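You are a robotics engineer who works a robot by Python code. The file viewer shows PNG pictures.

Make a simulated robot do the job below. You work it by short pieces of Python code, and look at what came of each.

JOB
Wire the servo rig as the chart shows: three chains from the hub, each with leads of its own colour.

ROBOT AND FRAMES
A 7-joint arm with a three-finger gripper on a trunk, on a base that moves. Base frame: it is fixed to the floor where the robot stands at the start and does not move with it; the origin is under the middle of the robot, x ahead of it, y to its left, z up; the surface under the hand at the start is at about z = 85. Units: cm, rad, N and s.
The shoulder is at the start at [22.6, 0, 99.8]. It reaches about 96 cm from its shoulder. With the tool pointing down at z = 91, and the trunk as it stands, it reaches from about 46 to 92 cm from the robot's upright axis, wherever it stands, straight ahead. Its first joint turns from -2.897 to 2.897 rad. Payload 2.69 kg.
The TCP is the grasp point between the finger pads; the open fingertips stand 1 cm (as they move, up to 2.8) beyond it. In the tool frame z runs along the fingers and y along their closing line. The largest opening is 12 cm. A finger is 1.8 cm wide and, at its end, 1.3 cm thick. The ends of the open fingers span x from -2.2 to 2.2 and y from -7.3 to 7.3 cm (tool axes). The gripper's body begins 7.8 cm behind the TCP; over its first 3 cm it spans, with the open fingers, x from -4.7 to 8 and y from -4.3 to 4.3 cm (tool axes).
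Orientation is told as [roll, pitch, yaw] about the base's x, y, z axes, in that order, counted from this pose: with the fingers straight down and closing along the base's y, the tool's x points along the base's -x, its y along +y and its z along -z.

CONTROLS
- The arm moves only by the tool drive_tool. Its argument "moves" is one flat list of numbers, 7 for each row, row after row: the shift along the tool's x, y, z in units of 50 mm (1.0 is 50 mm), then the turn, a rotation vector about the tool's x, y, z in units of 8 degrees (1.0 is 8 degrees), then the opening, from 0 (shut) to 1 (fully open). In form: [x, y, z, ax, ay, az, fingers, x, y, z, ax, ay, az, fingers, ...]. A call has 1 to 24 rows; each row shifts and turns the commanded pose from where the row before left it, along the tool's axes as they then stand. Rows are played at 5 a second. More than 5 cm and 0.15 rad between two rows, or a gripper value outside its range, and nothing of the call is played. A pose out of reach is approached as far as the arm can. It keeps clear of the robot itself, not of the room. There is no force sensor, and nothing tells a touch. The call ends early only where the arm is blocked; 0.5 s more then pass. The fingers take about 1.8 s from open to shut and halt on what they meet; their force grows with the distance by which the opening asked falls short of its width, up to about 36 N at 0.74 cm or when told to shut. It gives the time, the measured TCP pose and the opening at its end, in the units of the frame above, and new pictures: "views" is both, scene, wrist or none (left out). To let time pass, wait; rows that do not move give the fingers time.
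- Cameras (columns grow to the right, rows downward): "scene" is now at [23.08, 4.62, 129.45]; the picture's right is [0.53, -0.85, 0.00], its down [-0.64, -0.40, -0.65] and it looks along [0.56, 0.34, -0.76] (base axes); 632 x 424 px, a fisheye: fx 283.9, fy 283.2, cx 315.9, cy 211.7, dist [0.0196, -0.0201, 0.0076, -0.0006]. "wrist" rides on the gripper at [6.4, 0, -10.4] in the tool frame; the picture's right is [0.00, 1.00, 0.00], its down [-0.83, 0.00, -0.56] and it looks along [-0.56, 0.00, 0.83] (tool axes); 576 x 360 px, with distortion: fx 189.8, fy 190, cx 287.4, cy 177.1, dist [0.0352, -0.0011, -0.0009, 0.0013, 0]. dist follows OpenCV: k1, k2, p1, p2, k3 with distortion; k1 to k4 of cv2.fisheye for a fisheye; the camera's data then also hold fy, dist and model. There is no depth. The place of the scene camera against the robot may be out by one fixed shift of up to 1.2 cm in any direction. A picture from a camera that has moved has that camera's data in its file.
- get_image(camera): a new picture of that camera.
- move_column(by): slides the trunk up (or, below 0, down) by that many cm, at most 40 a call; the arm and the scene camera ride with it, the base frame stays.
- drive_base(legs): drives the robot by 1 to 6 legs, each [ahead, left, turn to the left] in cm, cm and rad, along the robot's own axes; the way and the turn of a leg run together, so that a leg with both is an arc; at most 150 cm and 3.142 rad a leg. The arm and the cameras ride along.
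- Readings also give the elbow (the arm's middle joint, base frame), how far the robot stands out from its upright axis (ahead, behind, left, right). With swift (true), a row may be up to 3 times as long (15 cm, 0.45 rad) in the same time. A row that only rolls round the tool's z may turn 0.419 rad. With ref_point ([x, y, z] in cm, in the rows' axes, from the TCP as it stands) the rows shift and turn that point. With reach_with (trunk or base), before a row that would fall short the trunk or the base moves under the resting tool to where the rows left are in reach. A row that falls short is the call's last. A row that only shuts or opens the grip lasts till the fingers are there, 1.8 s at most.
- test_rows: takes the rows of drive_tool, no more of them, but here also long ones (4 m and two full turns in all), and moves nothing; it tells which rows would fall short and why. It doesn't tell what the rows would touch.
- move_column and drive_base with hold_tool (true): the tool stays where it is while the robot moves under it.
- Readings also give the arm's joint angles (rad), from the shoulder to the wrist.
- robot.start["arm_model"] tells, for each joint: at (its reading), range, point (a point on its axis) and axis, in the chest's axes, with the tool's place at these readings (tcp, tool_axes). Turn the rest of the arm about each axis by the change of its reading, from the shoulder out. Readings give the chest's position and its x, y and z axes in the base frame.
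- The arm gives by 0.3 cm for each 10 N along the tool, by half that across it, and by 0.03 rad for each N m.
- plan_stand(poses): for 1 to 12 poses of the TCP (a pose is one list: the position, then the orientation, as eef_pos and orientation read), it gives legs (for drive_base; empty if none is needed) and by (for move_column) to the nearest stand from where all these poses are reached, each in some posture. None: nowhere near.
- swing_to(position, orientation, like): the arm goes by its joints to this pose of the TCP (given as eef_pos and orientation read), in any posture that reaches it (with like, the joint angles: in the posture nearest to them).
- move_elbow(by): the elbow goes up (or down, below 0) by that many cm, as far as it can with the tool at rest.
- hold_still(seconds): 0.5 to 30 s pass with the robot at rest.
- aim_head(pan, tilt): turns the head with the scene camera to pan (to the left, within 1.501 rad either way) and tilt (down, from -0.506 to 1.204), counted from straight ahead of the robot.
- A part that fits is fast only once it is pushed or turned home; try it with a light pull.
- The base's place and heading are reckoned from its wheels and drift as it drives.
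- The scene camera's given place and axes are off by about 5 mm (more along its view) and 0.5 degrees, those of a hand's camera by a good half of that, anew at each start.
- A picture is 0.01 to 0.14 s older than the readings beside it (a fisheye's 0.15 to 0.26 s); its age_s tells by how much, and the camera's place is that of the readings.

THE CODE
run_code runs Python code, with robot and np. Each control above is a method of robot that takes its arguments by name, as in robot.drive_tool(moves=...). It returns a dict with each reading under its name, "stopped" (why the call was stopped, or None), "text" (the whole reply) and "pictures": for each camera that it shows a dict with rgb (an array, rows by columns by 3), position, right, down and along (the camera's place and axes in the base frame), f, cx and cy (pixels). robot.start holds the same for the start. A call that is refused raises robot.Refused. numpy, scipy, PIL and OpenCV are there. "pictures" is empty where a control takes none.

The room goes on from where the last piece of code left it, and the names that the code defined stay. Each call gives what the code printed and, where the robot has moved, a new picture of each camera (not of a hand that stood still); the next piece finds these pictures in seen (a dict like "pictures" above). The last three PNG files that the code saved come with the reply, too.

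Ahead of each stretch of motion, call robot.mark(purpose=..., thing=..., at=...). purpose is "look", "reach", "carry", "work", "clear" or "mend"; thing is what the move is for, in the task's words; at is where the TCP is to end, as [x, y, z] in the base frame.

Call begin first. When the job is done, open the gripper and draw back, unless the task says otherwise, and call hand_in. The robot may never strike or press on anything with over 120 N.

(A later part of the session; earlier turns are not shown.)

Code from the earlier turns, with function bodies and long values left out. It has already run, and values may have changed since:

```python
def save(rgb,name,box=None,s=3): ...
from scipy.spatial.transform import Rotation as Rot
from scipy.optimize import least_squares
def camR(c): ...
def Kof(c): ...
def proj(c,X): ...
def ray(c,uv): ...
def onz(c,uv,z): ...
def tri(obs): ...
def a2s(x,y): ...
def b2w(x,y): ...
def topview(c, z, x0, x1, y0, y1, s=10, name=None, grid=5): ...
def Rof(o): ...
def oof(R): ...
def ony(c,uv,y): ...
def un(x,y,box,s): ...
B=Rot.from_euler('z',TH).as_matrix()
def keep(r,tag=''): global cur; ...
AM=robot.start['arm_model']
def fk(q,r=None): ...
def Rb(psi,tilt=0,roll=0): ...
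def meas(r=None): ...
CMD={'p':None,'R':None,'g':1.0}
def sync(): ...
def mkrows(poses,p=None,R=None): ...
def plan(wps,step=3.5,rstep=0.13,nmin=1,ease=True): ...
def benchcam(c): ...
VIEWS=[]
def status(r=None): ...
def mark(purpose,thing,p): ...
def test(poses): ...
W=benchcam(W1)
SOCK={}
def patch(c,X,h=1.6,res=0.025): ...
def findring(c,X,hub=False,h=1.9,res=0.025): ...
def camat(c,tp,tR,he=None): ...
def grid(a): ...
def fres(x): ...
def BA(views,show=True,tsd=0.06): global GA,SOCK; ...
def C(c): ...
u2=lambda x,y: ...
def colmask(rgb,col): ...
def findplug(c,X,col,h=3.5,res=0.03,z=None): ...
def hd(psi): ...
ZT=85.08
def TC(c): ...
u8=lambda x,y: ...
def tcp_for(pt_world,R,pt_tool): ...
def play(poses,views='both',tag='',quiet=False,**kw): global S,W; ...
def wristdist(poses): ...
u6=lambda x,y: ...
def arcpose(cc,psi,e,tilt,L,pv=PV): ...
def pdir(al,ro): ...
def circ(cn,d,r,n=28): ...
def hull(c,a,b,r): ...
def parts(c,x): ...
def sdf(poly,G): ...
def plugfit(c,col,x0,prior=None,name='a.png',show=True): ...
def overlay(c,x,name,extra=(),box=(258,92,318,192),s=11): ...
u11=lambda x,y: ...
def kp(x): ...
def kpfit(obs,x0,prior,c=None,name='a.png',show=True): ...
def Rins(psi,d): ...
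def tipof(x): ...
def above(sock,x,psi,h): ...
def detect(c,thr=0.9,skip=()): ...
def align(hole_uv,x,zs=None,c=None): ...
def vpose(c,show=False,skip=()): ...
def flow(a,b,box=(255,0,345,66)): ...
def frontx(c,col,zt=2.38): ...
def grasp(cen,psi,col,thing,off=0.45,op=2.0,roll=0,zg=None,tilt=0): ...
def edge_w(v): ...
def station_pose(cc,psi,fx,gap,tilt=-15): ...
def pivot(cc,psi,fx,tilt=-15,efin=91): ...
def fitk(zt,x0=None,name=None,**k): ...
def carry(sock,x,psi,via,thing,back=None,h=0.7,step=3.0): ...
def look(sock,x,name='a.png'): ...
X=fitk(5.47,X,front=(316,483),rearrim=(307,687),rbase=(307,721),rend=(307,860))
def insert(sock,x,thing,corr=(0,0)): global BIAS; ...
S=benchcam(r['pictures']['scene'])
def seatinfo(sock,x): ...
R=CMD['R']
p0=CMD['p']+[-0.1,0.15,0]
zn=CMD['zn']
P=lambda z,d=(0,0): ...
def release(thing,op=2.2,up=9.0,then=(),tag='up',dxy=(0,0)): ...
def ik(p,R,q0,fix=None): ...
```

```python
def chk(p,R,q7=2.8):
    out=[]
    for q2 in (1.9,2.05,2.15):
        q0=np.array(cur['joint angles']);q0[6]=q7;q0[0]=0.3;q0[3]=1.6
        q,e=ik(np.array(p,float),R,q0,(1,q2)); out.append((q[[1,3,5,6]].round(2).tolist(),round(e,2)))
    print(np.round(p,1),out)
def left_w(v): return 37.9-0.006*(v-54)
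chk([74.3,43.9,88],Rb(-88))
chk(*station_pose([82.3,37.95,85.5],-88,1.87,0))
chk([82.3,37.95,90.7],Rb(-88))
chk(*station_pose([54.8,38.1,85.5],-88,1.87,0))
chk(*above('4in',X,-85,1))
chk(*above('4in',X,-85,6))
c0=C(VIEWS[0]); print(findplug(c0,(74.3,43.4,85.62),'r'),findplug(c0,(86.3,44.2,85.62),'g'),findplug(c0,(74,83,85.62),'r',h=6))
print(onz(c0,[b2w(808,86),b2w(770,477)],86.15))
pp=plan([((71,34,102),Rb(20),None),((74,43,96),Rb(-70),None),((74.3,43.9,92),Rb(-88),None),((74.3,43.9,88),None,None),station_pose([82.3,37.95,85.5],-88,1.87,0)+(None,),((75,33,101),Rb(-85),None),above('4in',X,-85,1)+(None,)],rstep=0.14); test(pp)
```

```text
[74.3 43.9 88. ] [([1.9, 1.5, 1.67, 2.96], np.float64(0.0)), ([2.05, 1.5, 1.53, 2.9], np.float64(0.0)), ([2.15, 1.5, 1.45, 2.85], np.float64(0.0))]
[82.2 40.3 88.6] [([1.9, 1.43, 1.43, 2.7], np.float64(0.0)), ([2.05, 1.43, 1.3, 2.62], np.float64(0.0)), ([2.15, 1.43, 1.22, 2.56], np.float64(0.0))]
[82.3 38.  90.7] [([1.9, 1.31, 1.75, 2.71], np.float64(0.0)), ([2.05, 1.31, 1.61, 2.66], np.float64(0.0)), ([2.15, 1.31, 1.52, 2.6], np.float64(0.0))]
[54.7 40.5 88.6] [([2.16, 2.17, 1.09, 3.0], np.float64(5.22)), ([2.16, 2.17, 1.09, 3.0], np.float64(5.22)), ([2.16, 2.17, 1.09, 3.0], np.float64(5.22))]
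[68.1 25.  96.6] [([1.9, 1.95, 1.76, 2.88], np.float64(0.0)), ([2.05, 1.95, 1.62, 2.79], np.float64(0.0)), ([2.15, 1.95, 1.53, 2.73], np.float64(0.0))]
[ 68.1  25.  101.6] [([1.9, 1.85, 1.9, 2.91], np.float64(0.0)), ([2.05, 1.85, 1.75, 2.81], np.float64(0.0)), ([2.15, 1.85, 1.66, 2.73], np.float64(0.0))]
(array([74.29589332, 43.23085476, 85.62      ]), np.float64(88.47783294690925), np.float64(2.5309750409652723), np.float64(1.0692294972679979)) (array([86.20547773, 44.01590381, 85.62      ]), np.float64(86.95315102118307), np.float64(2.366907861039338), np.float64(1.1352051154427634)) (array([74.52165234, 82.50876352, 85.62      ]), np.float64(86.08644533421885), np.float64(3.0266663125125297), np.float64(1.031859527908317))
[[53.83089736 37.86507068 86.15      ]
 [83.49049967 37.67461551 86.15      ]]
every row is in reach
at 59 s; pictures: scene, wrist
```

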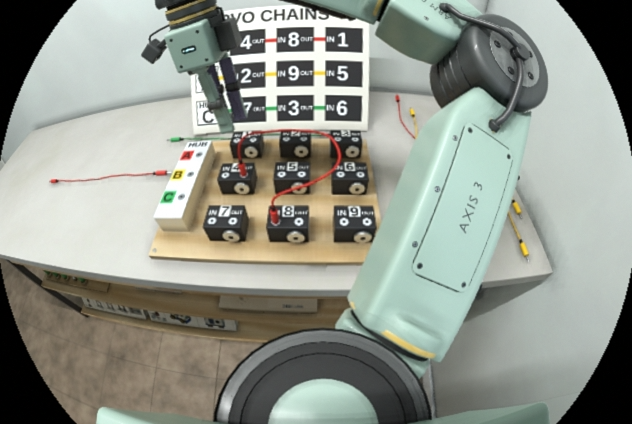

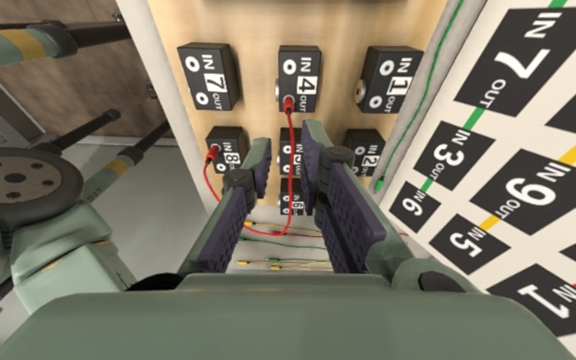

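```python
sync(); mark('reach','left red lead plug',(74.3,43.7,88))
pp=plan([((70.5,32,102.5),Rb(20),None),((73.8,42,96),Rb(-62),None),((74.3,43.7,92),Rb(-89),None)],rstep=0.145); print(len(pp),wristdist(pp))
play(pp,tag='pre3')
save(W['rgb'],'a.png',(188,40,388,240),4); 
p,R_=vpose(W,True); print(findplug(camat(W,p,R_),(74.3,43.3,85.62),'r'),findplug(C(W),(74.3,43.3,85.62),'r'))
```

```text
29 (np.float64(51.5), np.float64(58.9))
t 65.1 p [74.51 43.97 91.99] dp [ 0.21  0.27 -0.01] drot [-0.23  0.11 -0.05] grip 2.14 q [0.096, 2.028, -1.539, 1.433, -1.119, 1.663, 2.916] elbow [ 64.  10. 111.] stopped None
(array([74.47633444, 43.46178146, 85.62      ]), np.float64(89.71873003484944), np.float64(2.6178564583589563), np.float64(1.0112688139304766)) (array([74.47633444, 43.46178146, 85.62      ]), np.float64(89.71873003484944), np.float64(2.6178564583589563), np.float64(1.0112688139304766))
at 65 s; pictures: scene, wrist, a.png
```

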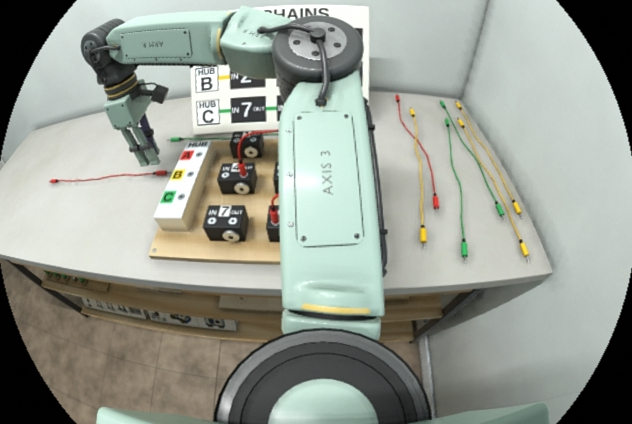

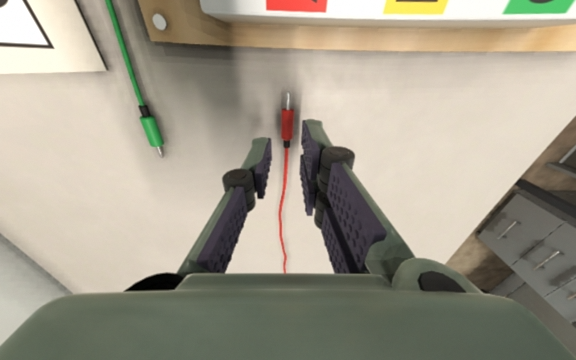

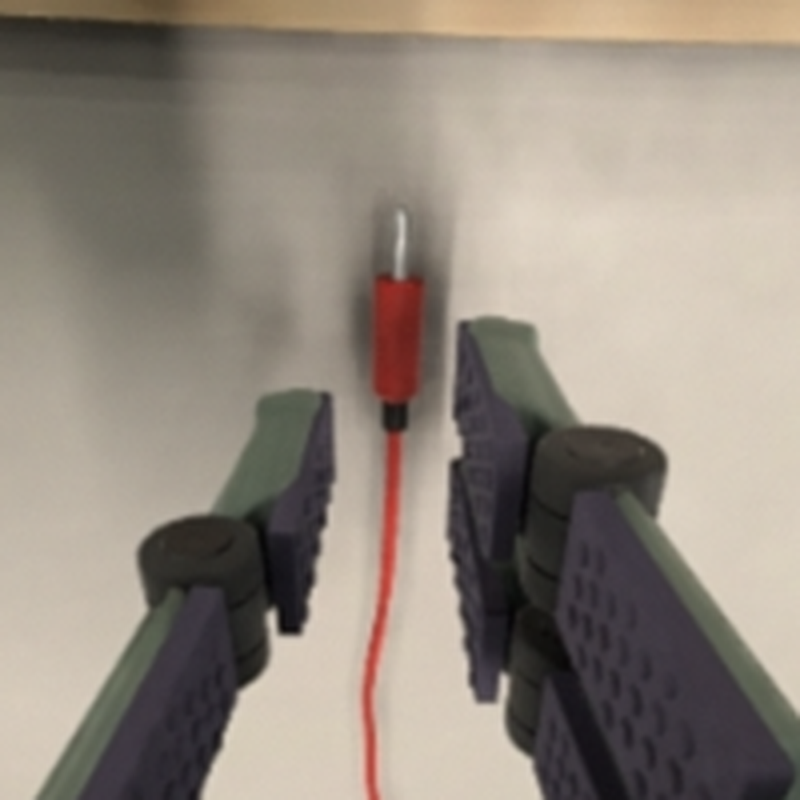

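```python
print(onz(C(W),[un(400,38,(188,40),4),un(50,20,(188,40),4),(152,42)],85.08).round(2))
fx=grasp((74.48,43.46),-89.5,'r','left red lead plug',off=0.42)
cc=np.array([82.2,37.78+0.2,ZT+0.42])
p1,Rs=station_pose(cc,-90,fx,0.6)
sync(); p0=CMD['p'].copy()
mark('work','red lead plug (stand it upright in the grip)',p1)
play(plan([(p0+[1.5,-0.2,1.3],Rb(-90,-3),None),(p1+[-1,0.5,1.0],Rb(-90,-13),None),(p1,Rs,None)],step=2.2),tag='st0')
save(W['rgb'],'b.png',(208,40,368,225),5)
p,R=meas(); print('tip centre',p+R@[fx+1.23,-.04,2.38],cc)
```

```text
[[74.55 37.96 85.08]
 [80.9  37.9  85.08]
 [84.27 37.9  85.08]]
t 66.3 p [74.51 43.9  87.92] dp [ 0.04  0.02 -0.05] drot [-0.29  0.06 -0.09] grip 2.14 q [0.112, 1.984, -1.581, 1.496, -1.155, 1.595, 2.948] elbow [ 65.   9. 109.] stopped None
t 67.4 p [74.52 43.85 87.92] dp [ 0.05 -0.03 -0.05] drot [ 0.17 -0.11 -0.15] grip 1.09 q [0.119, 1.986, -1.578, 1.504, -1.159, 1.587, 2.951] elbow [ 64.   9. 109.] stopped None
front x 1.83 TCP z 87.92
t 68.9 p [82.1  40.73 88.53] dp [-0.06 -0.19 -0.06] drot [-0.19 -0.3   0.15] grip 1.09 q [0.29, 1.883, -1.494, 1.438, -1.166, 1.438, 2.751] elbow [ 65.   3. 106.] stopped None
tip centre [82.11993359 38.40162038 85.42574567] [82.2  37.98 85.5 ]
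at 69 s; pictures: scene, wrist, a.png, b.png
```

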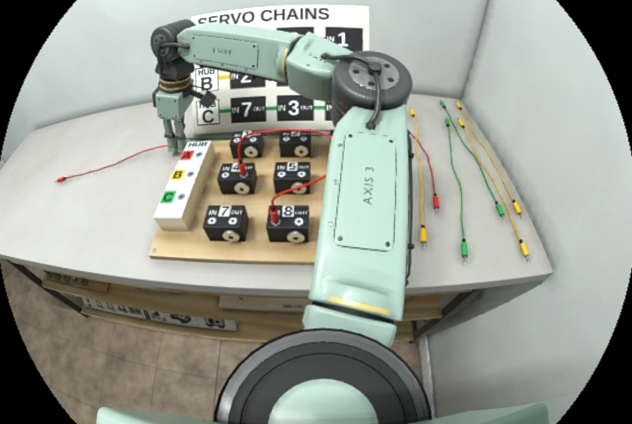

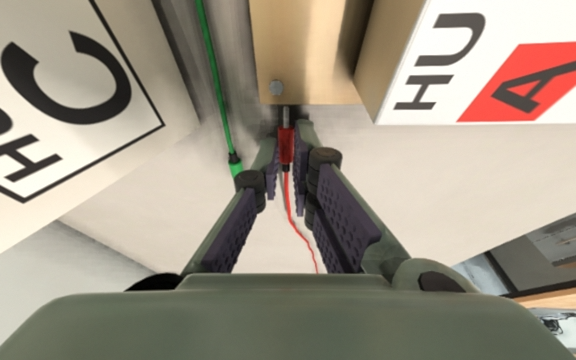

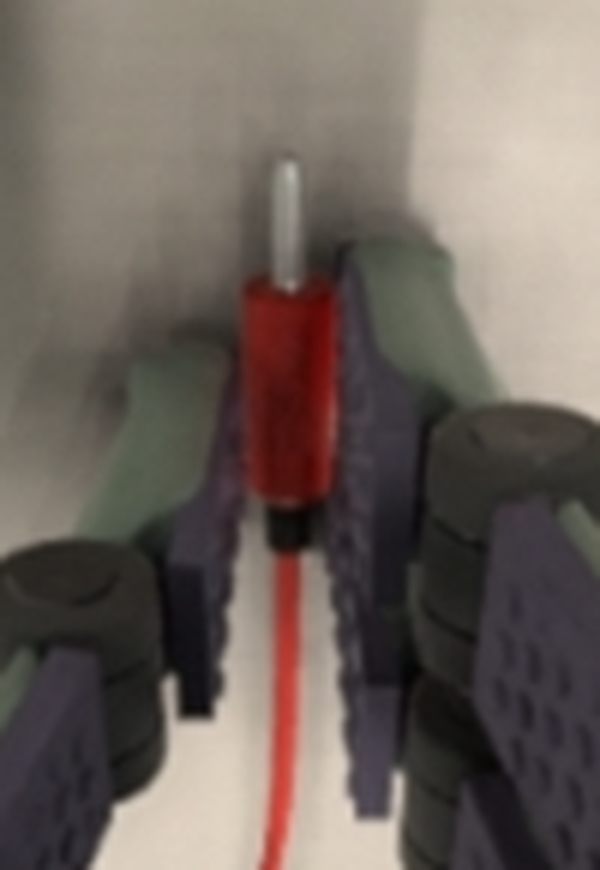

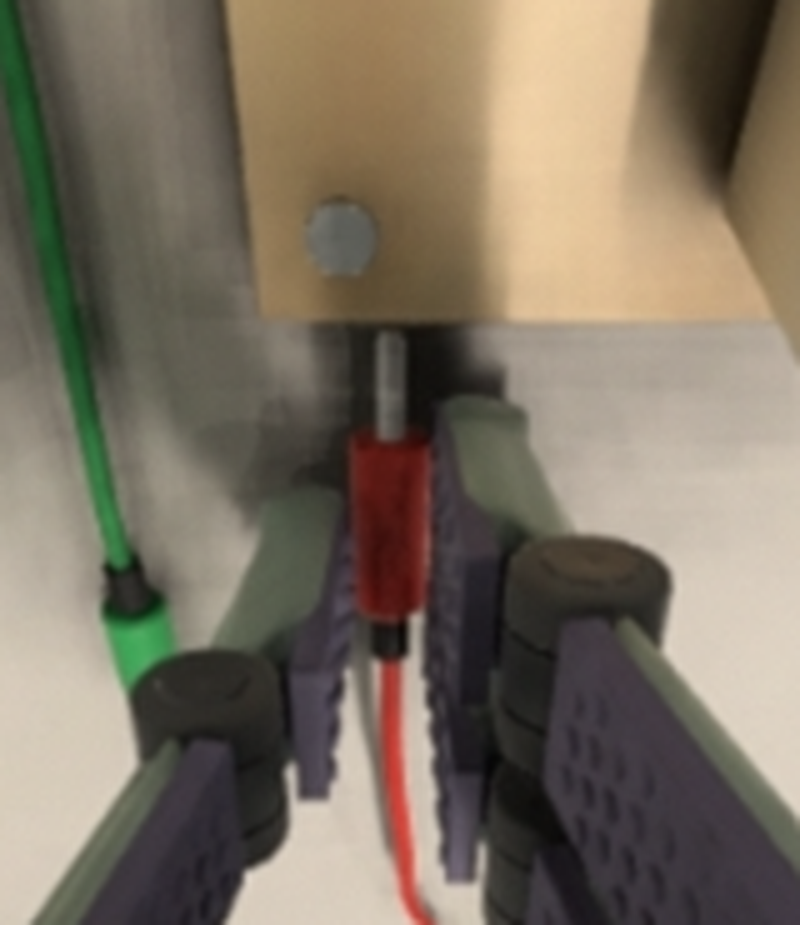

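```python
def edge_pic(c=None):
    c=c or W; a=np.asarray(c['rgb'],float)[80:122,283:290].mean(1); s=(a[:,0]-a[:,2])/(a.sum(1)+1); l=a.sum(1)
    wood=np.nonzero(s>0.10)[0]; i=wood[np.nonzero(np.diff(np.r_[wood,999])>1)[0][0]]
    e=onz(C(c),[286,80+i+0.3],86.15)[0]; return e
e=edge_pic(); print(e,onz(C(W),un(392,322,(208,40),5),86.15))
for v in VIEWS:
    if v['tag']=='st0' and abs(v['tR'][1,0])>0.95: print(edge_pic(v).round(2))
cc=np.array([82.15,e[1]+0.2,ZT+0.42])
zt=pivot(cc,-90,fx)
overlay(W,X,'a.png')
```

```text
[82.11918887 37.91518394 86.15      ] [[82.11922435 37.83491717 86.15      ]]
[54.2  -1.16 86.15]
[63.64 -1.29 86.15]
[82.12 37.92 86.15]
t 71.3 p [82.07 38.16 90.69] dp [-0.08  0.1   0.05] drot [ 0.    0.29 -0.07] grip 1.09 q [0.18, 1.991, -1.583, 1.316, -1.162, 1.669, 2.723] elbow [ 65.   7. 110.] stopped None
tip z in tool 5.58 tip x 0.05
at 71 s; pictures: scene, wrist, a.png
```

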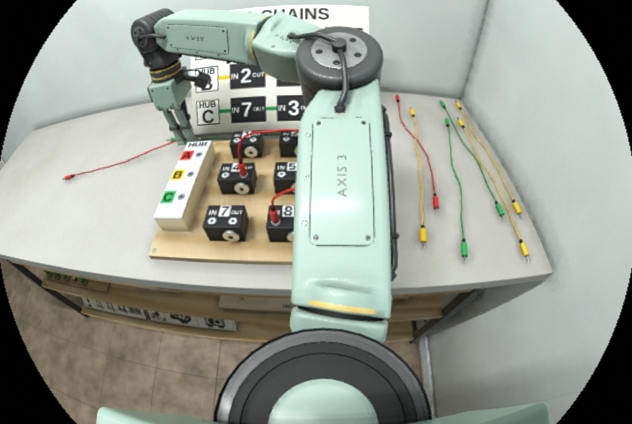

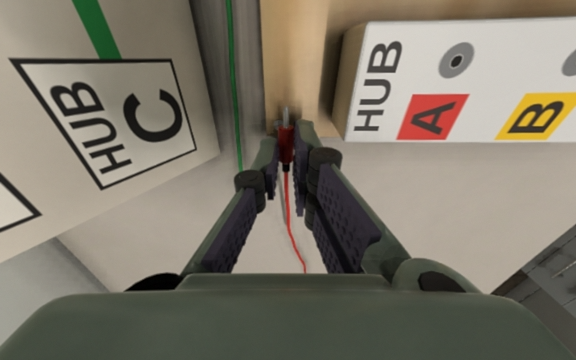

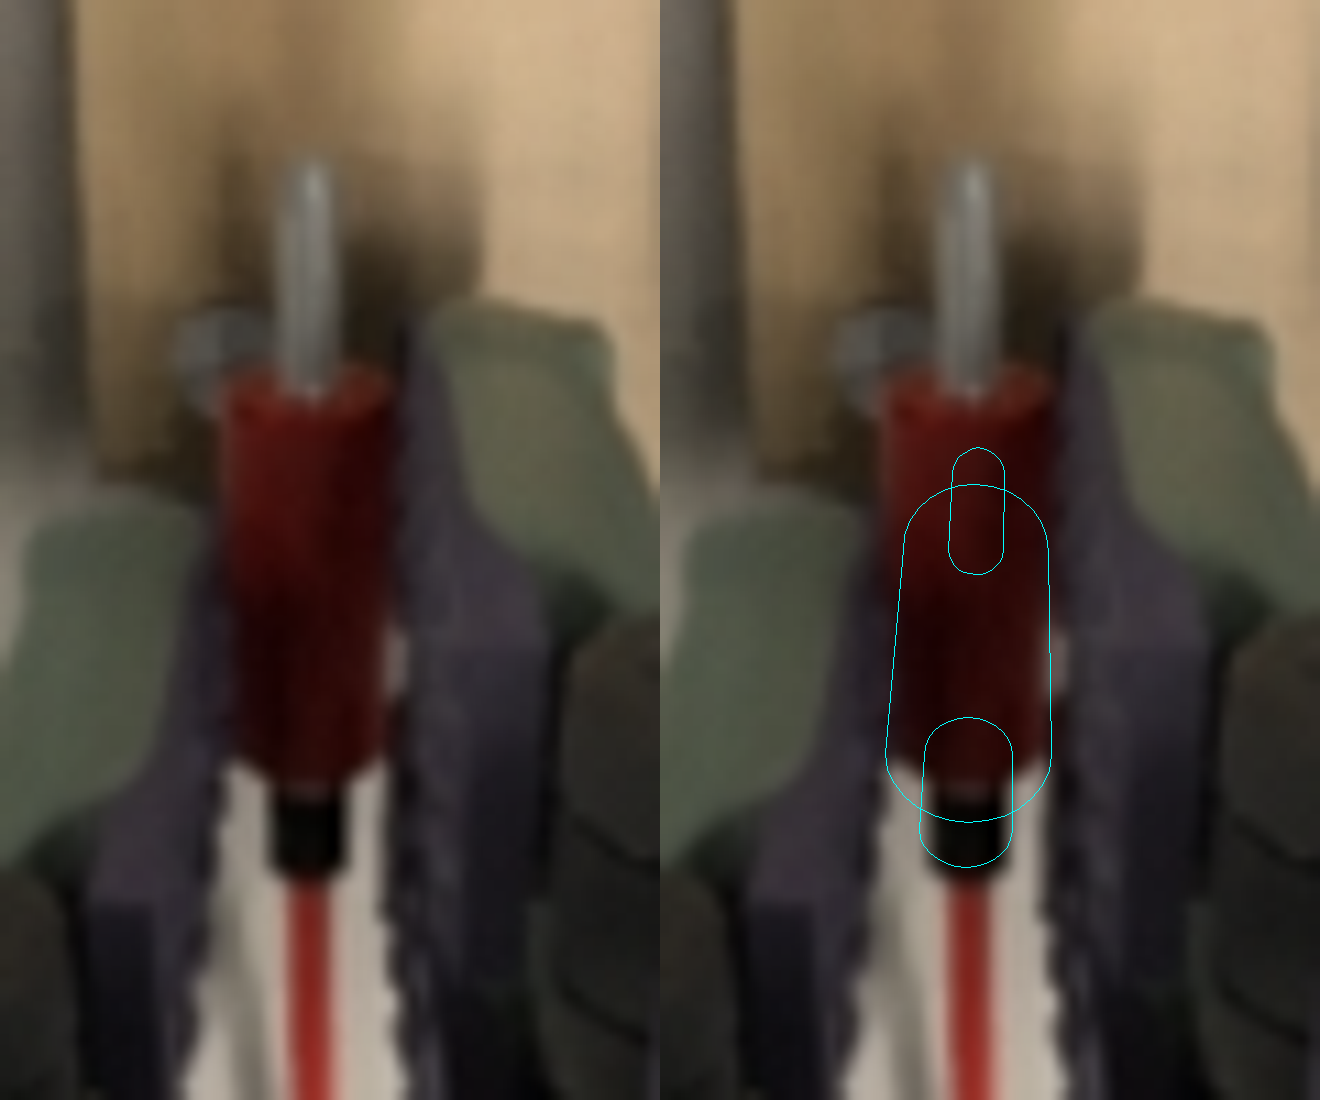

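```python
def edge_pic(c=None):
    c=c or W; a=np.asarray(c['rgb'],float)[80:122,283:290].mean(1); s=(a[:,0]-a[:,2])/(a.sum(1)+1)
    wood=np.nonzero(s>0.10)[0]; i=wood[np.nonzero(np.diff(np.r_[wood,999])>1)[0][0]]
    return onz(C(c),[286,80+i-0.8],86.15)[0]
def pivot(cc,psi,fx,tilt=-18,efin=90,itf=0.42):
    """cc: where the centre of the pin's round tip sits against the face"""
    sync(); g=CMD['g']; L=fx+0.03+1.2; t0=-tilt; cc=np.array(cc,float)
    pp=[arcpose(cc,psi,t0,tilt,L+0.05)+(g,),arcpose(cc,psi,t0,tilt,L-itf)+(g,)]
    for e,i in ((t0+3,itf+.03),(t0+9,itf+.03),(36,itf),(46,.34),(57,.26),(68,.2),(80,.18),(efin,.18)):
        pp.append(arcpose(cc-[0,0,min(0.12,0.12*(e-t0)/35)],psi,e,tilt*max(0,90-e)/(90-t0),L-i)+(g,))
    play(pp,tag='pv',views='both')
    ztip=W['tp'][2]-ZT-0.03; print('tip z in tool',ztip.round(2),'tip x',((cc-W['tp'])@hd(psi)).round(2)); return ztip
fx=frontx(W,'r'); print(fx); fx=1.83
cc=np.array([82.15,37.85+0.2,ZT+0.42])
p1,Rs=station_pose(cc,-90,fx,0.5,-18)
sync(); mark('mend','red lead plug (stand it upright in the grip)',p1)
play(plan([(p1+[0,0.3,1.4],Rb(-90,-12),None),(p1,Rs,None)],step=1.5),tag='st0',views='wrist')
print(edge_pic())
zt=pivot(cc,-90,fx)
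overlay(W,X,'a.png')
```

```text
1.856096752974067
t 72.4 p [82.24 40.68 88.71] dp [ 0.13 -0.04  0.  ] drot [0.14 0.01 0.26] grip 1.09 q [0.318, 1.861, -1.466, 1.459, -1.175, 1.41, 2.751] elbow [ 65.   2. 106.] stopped None
[82.26123582 36.62783919 86.15      ]
t 74.8 p [82.07 38.14 90.79] dp [-0.08  0.09  0.15] drot [-0.   -0.29 -0.24] grip 1.09 q [0.187, 1.984, -1.567, 1.325, -1.168, 1.667, 2.726] elbow [ 65.   7. 109.] stopped None
tip z in tool 5.68 tip x 0.09
at 75 s; pictures: scene, wrist, a.png
```

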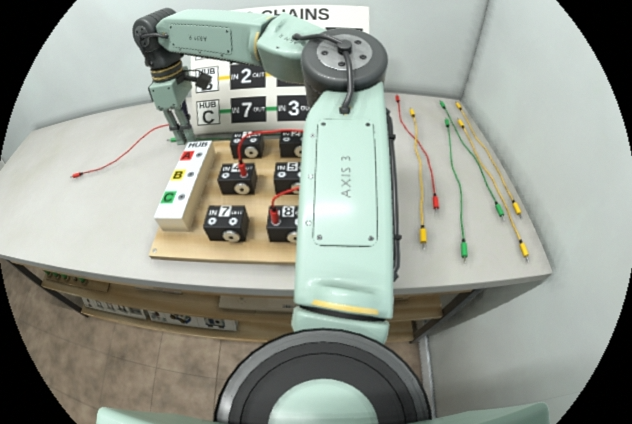

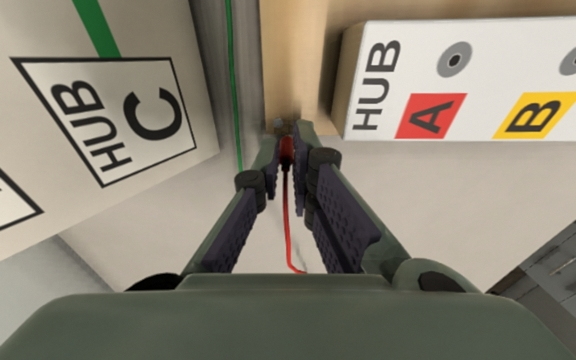

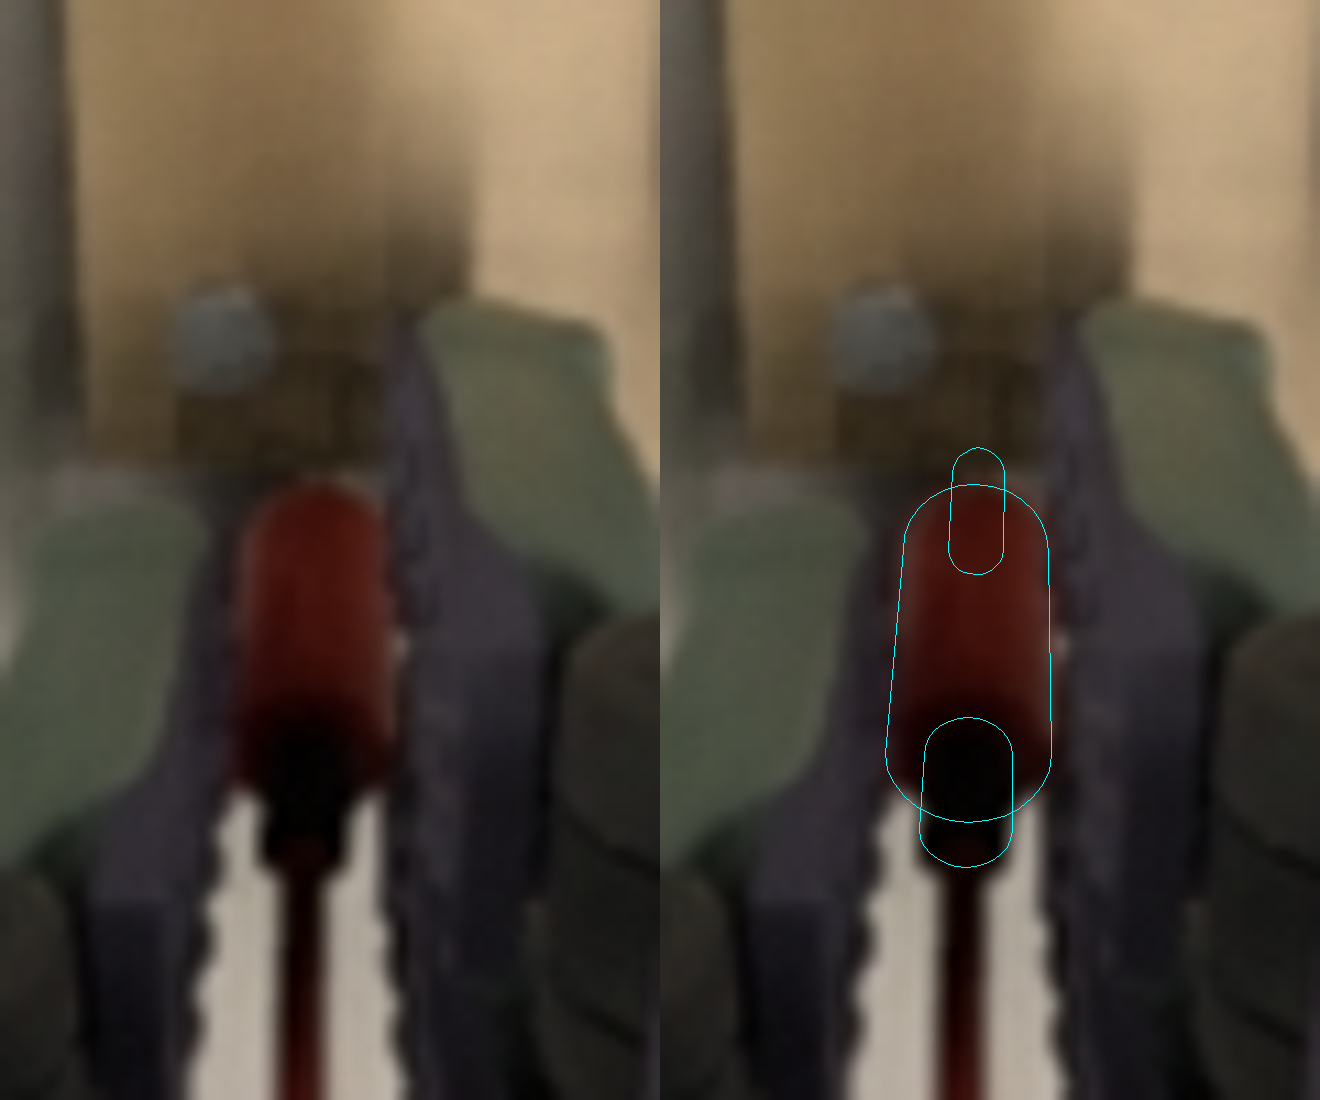

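```python
X=fitk(5.55,X,front=(320,482),rbase=(305,735),rend=(302,878))
carry('4in',X,-86,[((80.5,38,97.3),-88),((73,31,99),None)],'red lead plug to IN of servo 4')
save(S['rgb'],'b.png',(40,90,340,280),4)
```

```text
front [-0.04  0.01  4.18] alpha,rho [9.  1.7] sd [0.04 0.03 0.08 0.93 0.6 ] tip [0.18 0.05 5.57] rear [-0.44 -0.07  1.62] res [-0.1  0.1  0.3 -0.9 -0.2  0.9  0.2]
(np.float64(45.2), np.float64(62.6)) 12
t 77.6 p [68.07 24.89 96.15] dp [ 0.02  0.13 -0.16] drot [0.08 0.5  0.15] grip 1.09 q [0.794, 1.96, -1.115, 1.99, -1.007, 1.639, 2.857] elbow [ 57. -12. 110.] stopped None
pre4in 4 [-0.175 -0.135  0.036] [-0.0006  0.0017 -0.0016] cost 5.3
predicted hole at [308. 419.]
at 78 s; pictures: scene, wrist, a.png, b.png
```

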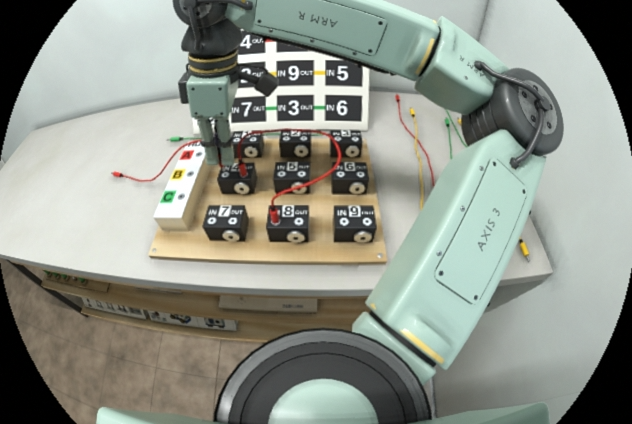

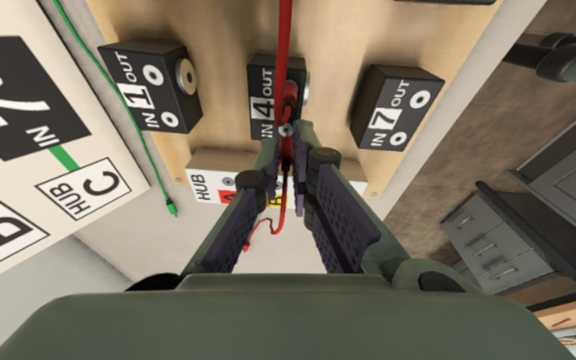

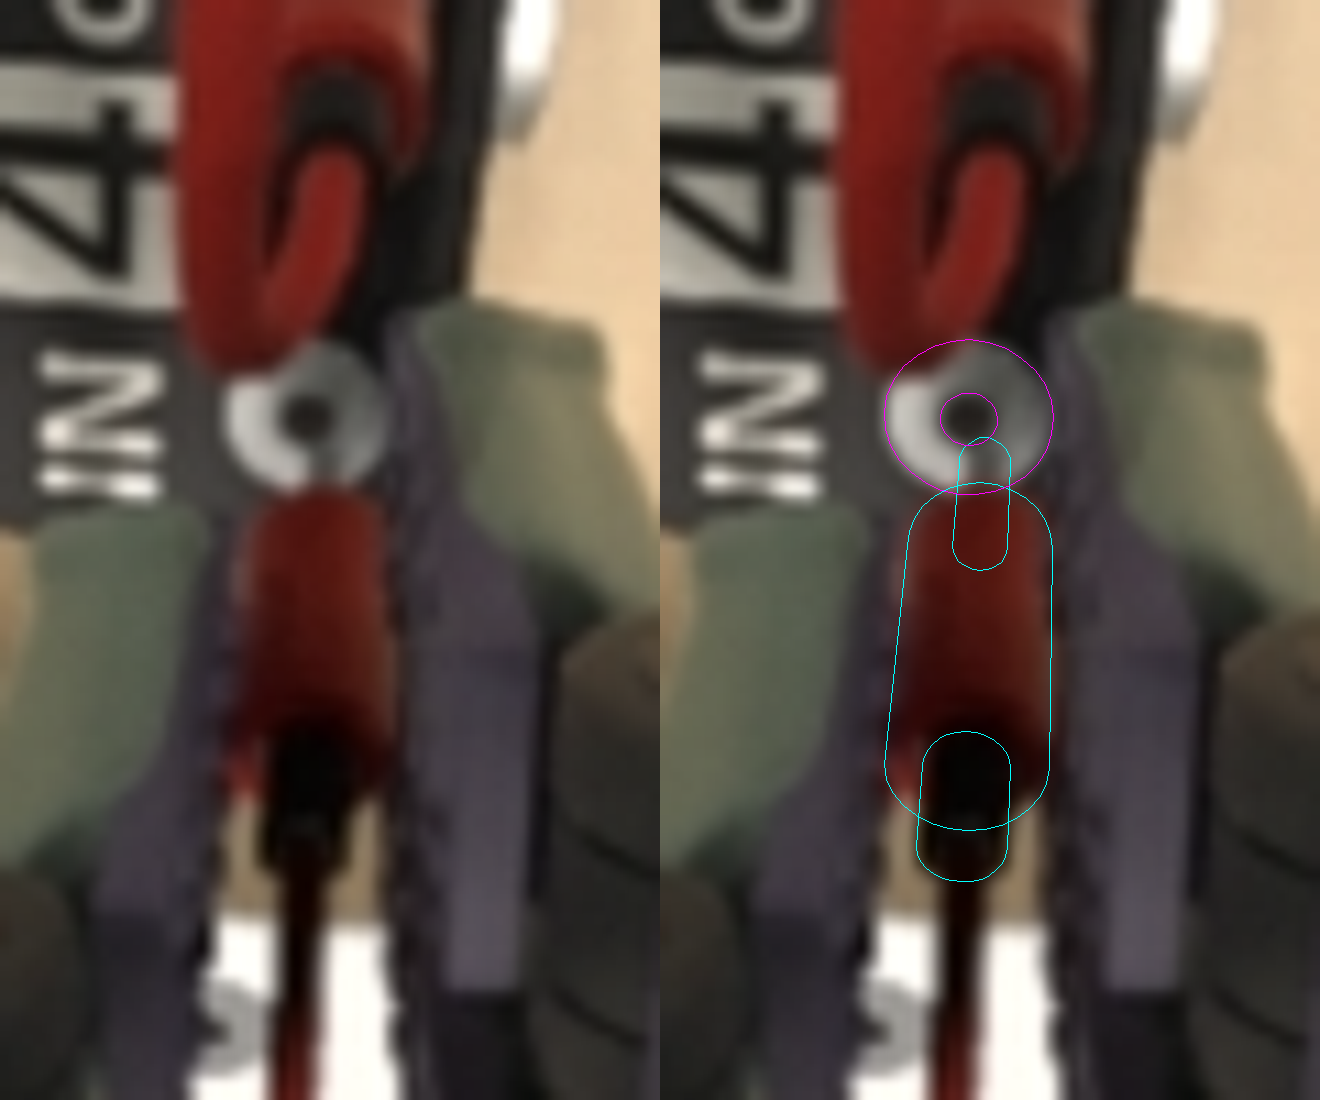

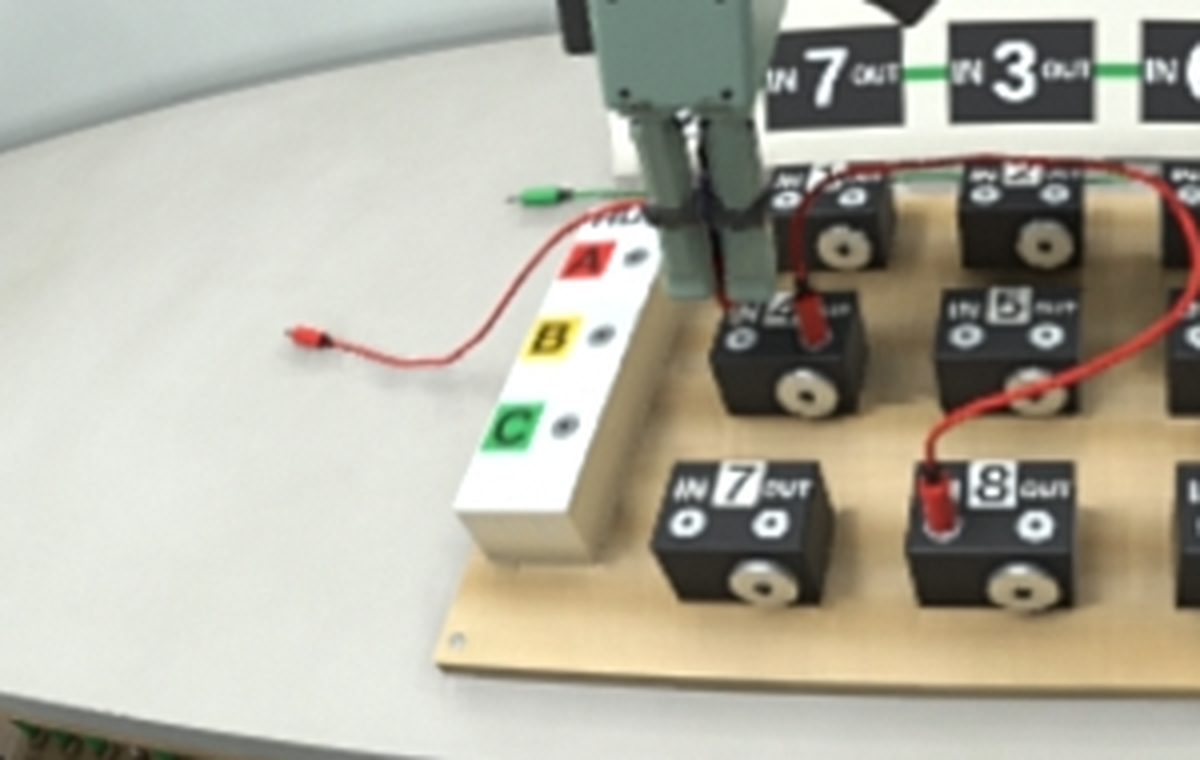

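```python
X=fitk(5.55,X,front=(320,486),rbase=(305,735),rend=(302,878))
def insert(sock,x,thing,corr=(0,0)):
    global BIAS
    p,R_=vpose(W); t=p+R_@tipof(x); d=SOCK[sock]-t; d[:2]+=corr; print('move',d.round(2),'lean',np.degrees((R_@pdir(x[3],x[4]))[:2]).round(1))
    BIAS=meas()[0][2]-CMD['p'][2]; R=CMD['R']; p0=CMD['p']+np.r_[d[:2],0]; zm=p0[2]+d[2]; off=t[2]-meas()[0][2]
    mark('work',thing,np.r_[p0[:2],zm-1.4])
    P=lambda z:(np.r_[p0[:2],z],R,0.0)
    play([P(zm+0.35),P(zm+0.05),P(zm-0.3),P(zm-0.7)],tag='in1',views='wrist',quiet=True)
    p,R_=vpose(W); t=p+R_@tipof(x); lag=meas()[0][2]-CMD['p'][2]-BIAS; print('tip rel',(t-SOCK[sock]).round(2),'lag',round(lag,2))
    if lag>0.36: look(sock,x); raise RuntimeError('not entered')
    play([P(zm-1.2),P(zm-1.7),P(zm-2.15),P(zm-2.2)],tag='in2',views='wrist')
    if meas()[0][2]-CMD['p'][2]-BIAS<0.55: play([P(zm-2.5),P(zm-2.52)],tag='in2',views='wrist')
    t=seatinfo(sock,x); zs=meas()[0][2]; print('press N',round((zs-CMD['p'][2]-BIAS)*33)); look(sock,x,'a.png')
    play([P(zs-BIAS+0.13)],tag='pull',views='wrist',quiet=True)
    p2,R2=vpose(W); print('rise at pull',(p2+R2@tipof(x)-t).round(3)[2],round(meas()[0][2]-zs,2)); CMD['zn']=zs-BIAS
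insert('4in',X,'red lead plug into IN of servo 4')
```

```text
front [-0.07  0.01  4.18] alpha,rho [8.2 1.7] sd [0.04 0.03 0.08 0.91 0.6 ] tip [0.13 0.05 5.56] rear [-0.44 -0.07  1.61] res [-0.1  0.1  0.3 -0.9 -0.2  0.8  0.2]
move [ 0.15  0.01 -0.57] lean [-0.1  0.2]
tip rel [-0.    0.06 -0.61] lag 0.16
t 79.6 p [68.05 24.92 94.11] dp [-0.15  0.14  0.57] drot [ 0.19 -0.07  0.11] grip 1.09 q [0.803, 1.934, -1.152, 2.023, -1.038, 1.599, 2.855] elbow [ 57. -12. 109.] stopped None
tip rel [ 0.01  0.08 -1.48] G [33 32 32 30 29 27 27 26 26 26 28 28 29 29]
press N 24
in2 5 [-0.009 -0.129  0.015] [-0.0005  0.0001 -0.0021] cost 5.1
predicted hole at [320. 550.]
rise at pull 0.015 0.0
at 80 s; pictures: scene, wrist, a.png
```

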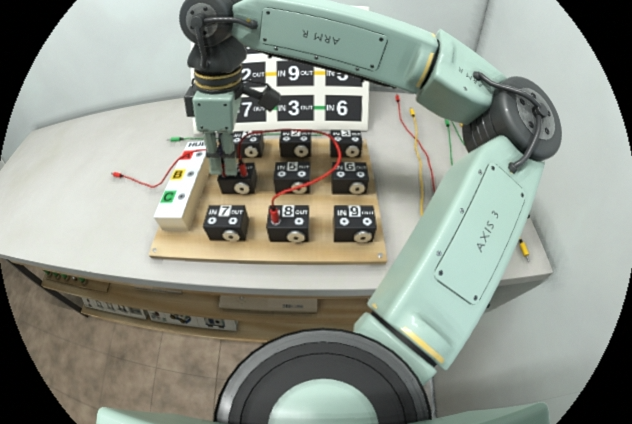

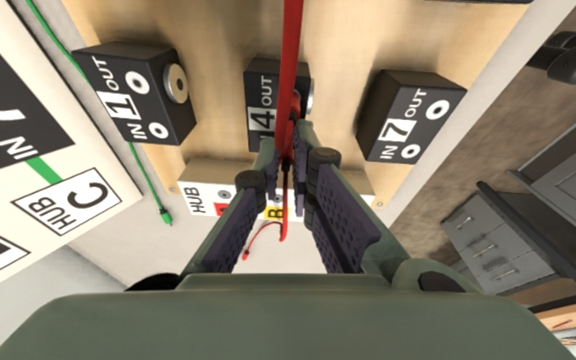

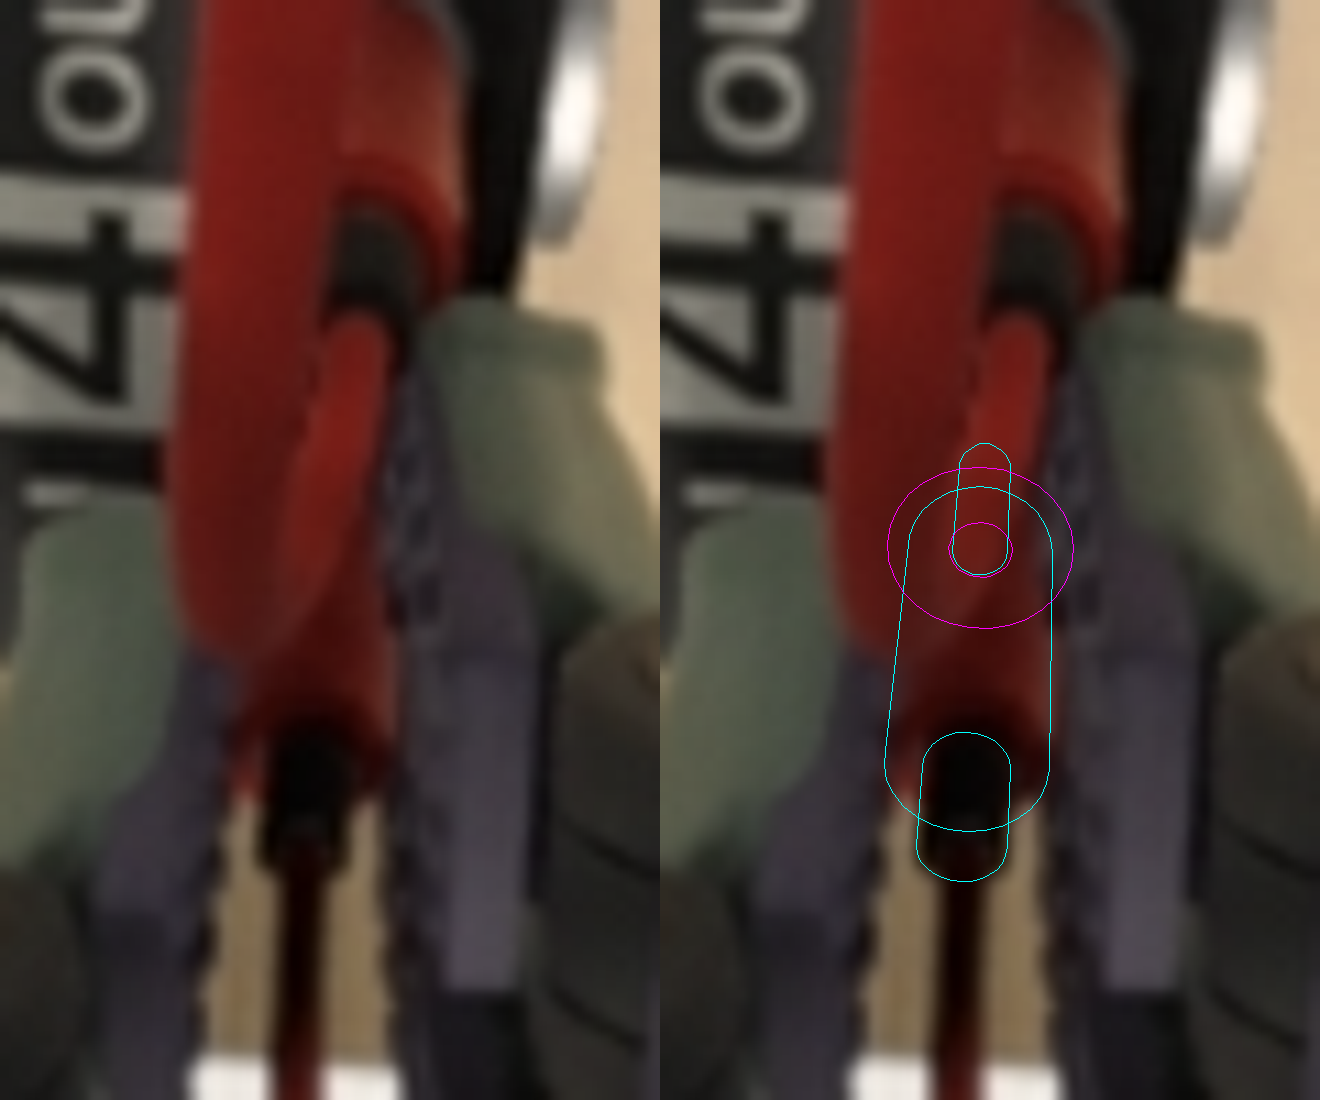

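```python
print(onz(S,[118,175],85.6)); f=findplug(S,onz(S,[118,175],85.6)[0],'r',h=5); print(f)
f2=findplug(C(W),onz(C(W),[245,256],85.6)[0],'r',h=5); print(f2)
```

```text
[[74.84414149 56.0929752  85.6       ]]
(array([75.2357951 , 56.69147268, 85.6       ]), np.float64(70.54730967092945), np.float64(3.078117441259661), np.float64(1.0025853727846072))
(array([74.71626011, 56.18532955, 85.6       ]), np.float64(76.32319002783949), np.float64(3.371795684035581), np.float64(0.8636889793801139))
at 80 s; pictures: none, as the robot has not moved
```

```python
psi=73; gq=np.array([74.8,56.3,0])-0.42*hd(psi)
R=CMD['R']; p=CMD['p'].copy(); p[2]=CMD['zn']; mark('clear','red lead plug',p+[0,0,9])
play([(p,R,0.0),(p,R,2.2/12)],views='none',quiet=True); sync(); p=CMD['p'].copy()
mark('reach','other plug of the left red lead',gq+[0,0,88])
pp=plan([(p+[0,0.1,4.5],None,None),(p+[0,2,9],Rb(-75),None),((71,42,102),Rb(0),None),(gq+[-0.3,-1.5,96],Rb(60),None),(gq+[0,0,92],Rb(psi),None)],rstep=0.145); print(len(pp),wristdist(pp))
play(pp,tag='pre4'); f=findplug(C(W),(74.8,56.3,85.62),'r'); print(f)
save(W['rgb'],'a.png',(188,40,388,240),4)
```

```text
28 (np.float64(45.2), np.float64(67.0))
t 87.4 p [74.78 55.85 91.83] dp [ 0.1  -0.05 -0.17] drot [ 0.06 -0.17 -0.09] grip 2.24 q [-0.314, 1.841, -1.41, 0.983, -1.424, 1.855, 0.065] elbow [ 64.  23. 105.] stopped None
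(array([74.69199609, 56.2684956 , 85.62      ]), np.float64(74.817808436444), np.float64(2.60816107378436), np.float64(1.0304708626517511))
at 87 s; pictures: scene, wrist, a.png
```

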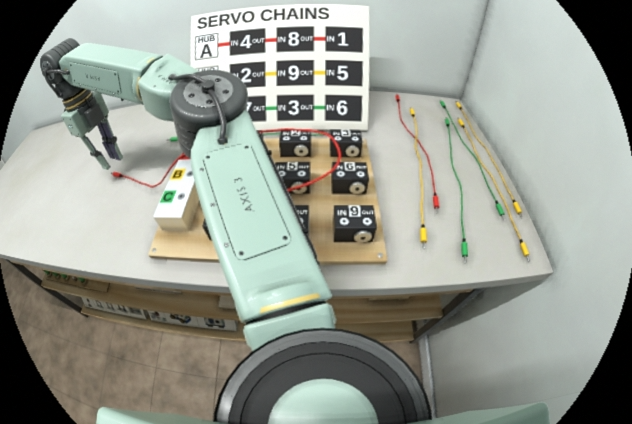

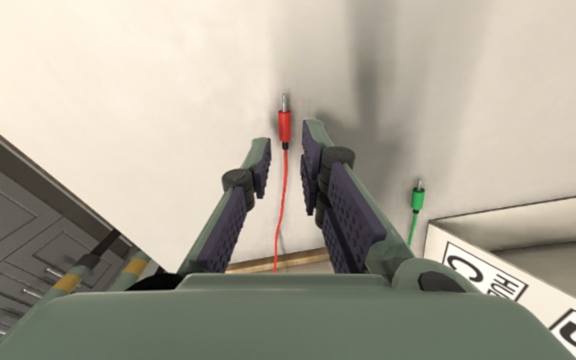

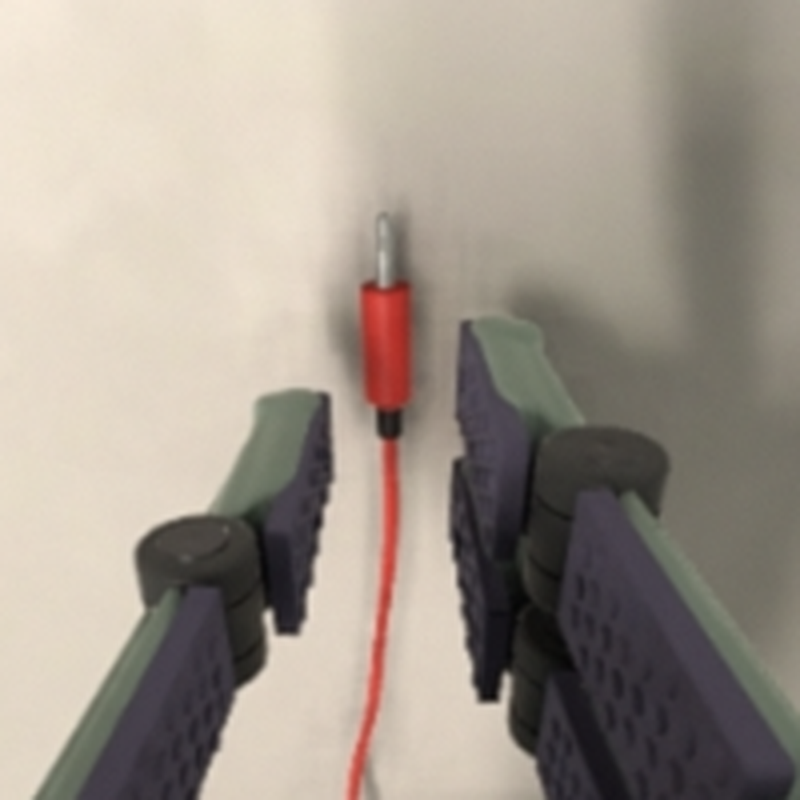

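```python
mark('reach','other plug of the left red lead',gq+[0,0,88])
r=robot.move_elbow(by=8); keep(r,'elbow'); status()
fx=grasp((74.69,56.27),74.8,'r','other plug of the left red lead',off=0.42)
```

```text
t 88.9 p [74.76 55.87 91.88] dp [ 0.08 -0.03 -0.12] drot [ 0.17 -0.23 -0.03] grip 2.24 q [-0.351, 2.129, -1.977, 0.984, -0.89, 1.587, -0.049] elbow [ 59.  23. 113.] stopped None
t 90.0 p [74.47 55.84 87.88] dp [-0.11 -0.03 -0.09] drot [ 0.11 -0.17 -0.01] grip 2.24 q [-0.3, 2.042, -1.878, 1.073, -1.012, 1.553, -0.012] elbow [ 62.  22. 110.] stopped None
t 91.2 p [74.49 56.02 88.11] dp [-0.2   0.16  0.05] drot [ 0.11 -0.06 -0.01] grip 1.08 q [-0.297, 2.023, -1.845, 1.066, -1.045, 1.571, -0.005] elbow [ 62.  22. 110.] stopped None
front x 1.83 TCP z 88.11
at 91 s; pictures: scene, wrist, a.png
```

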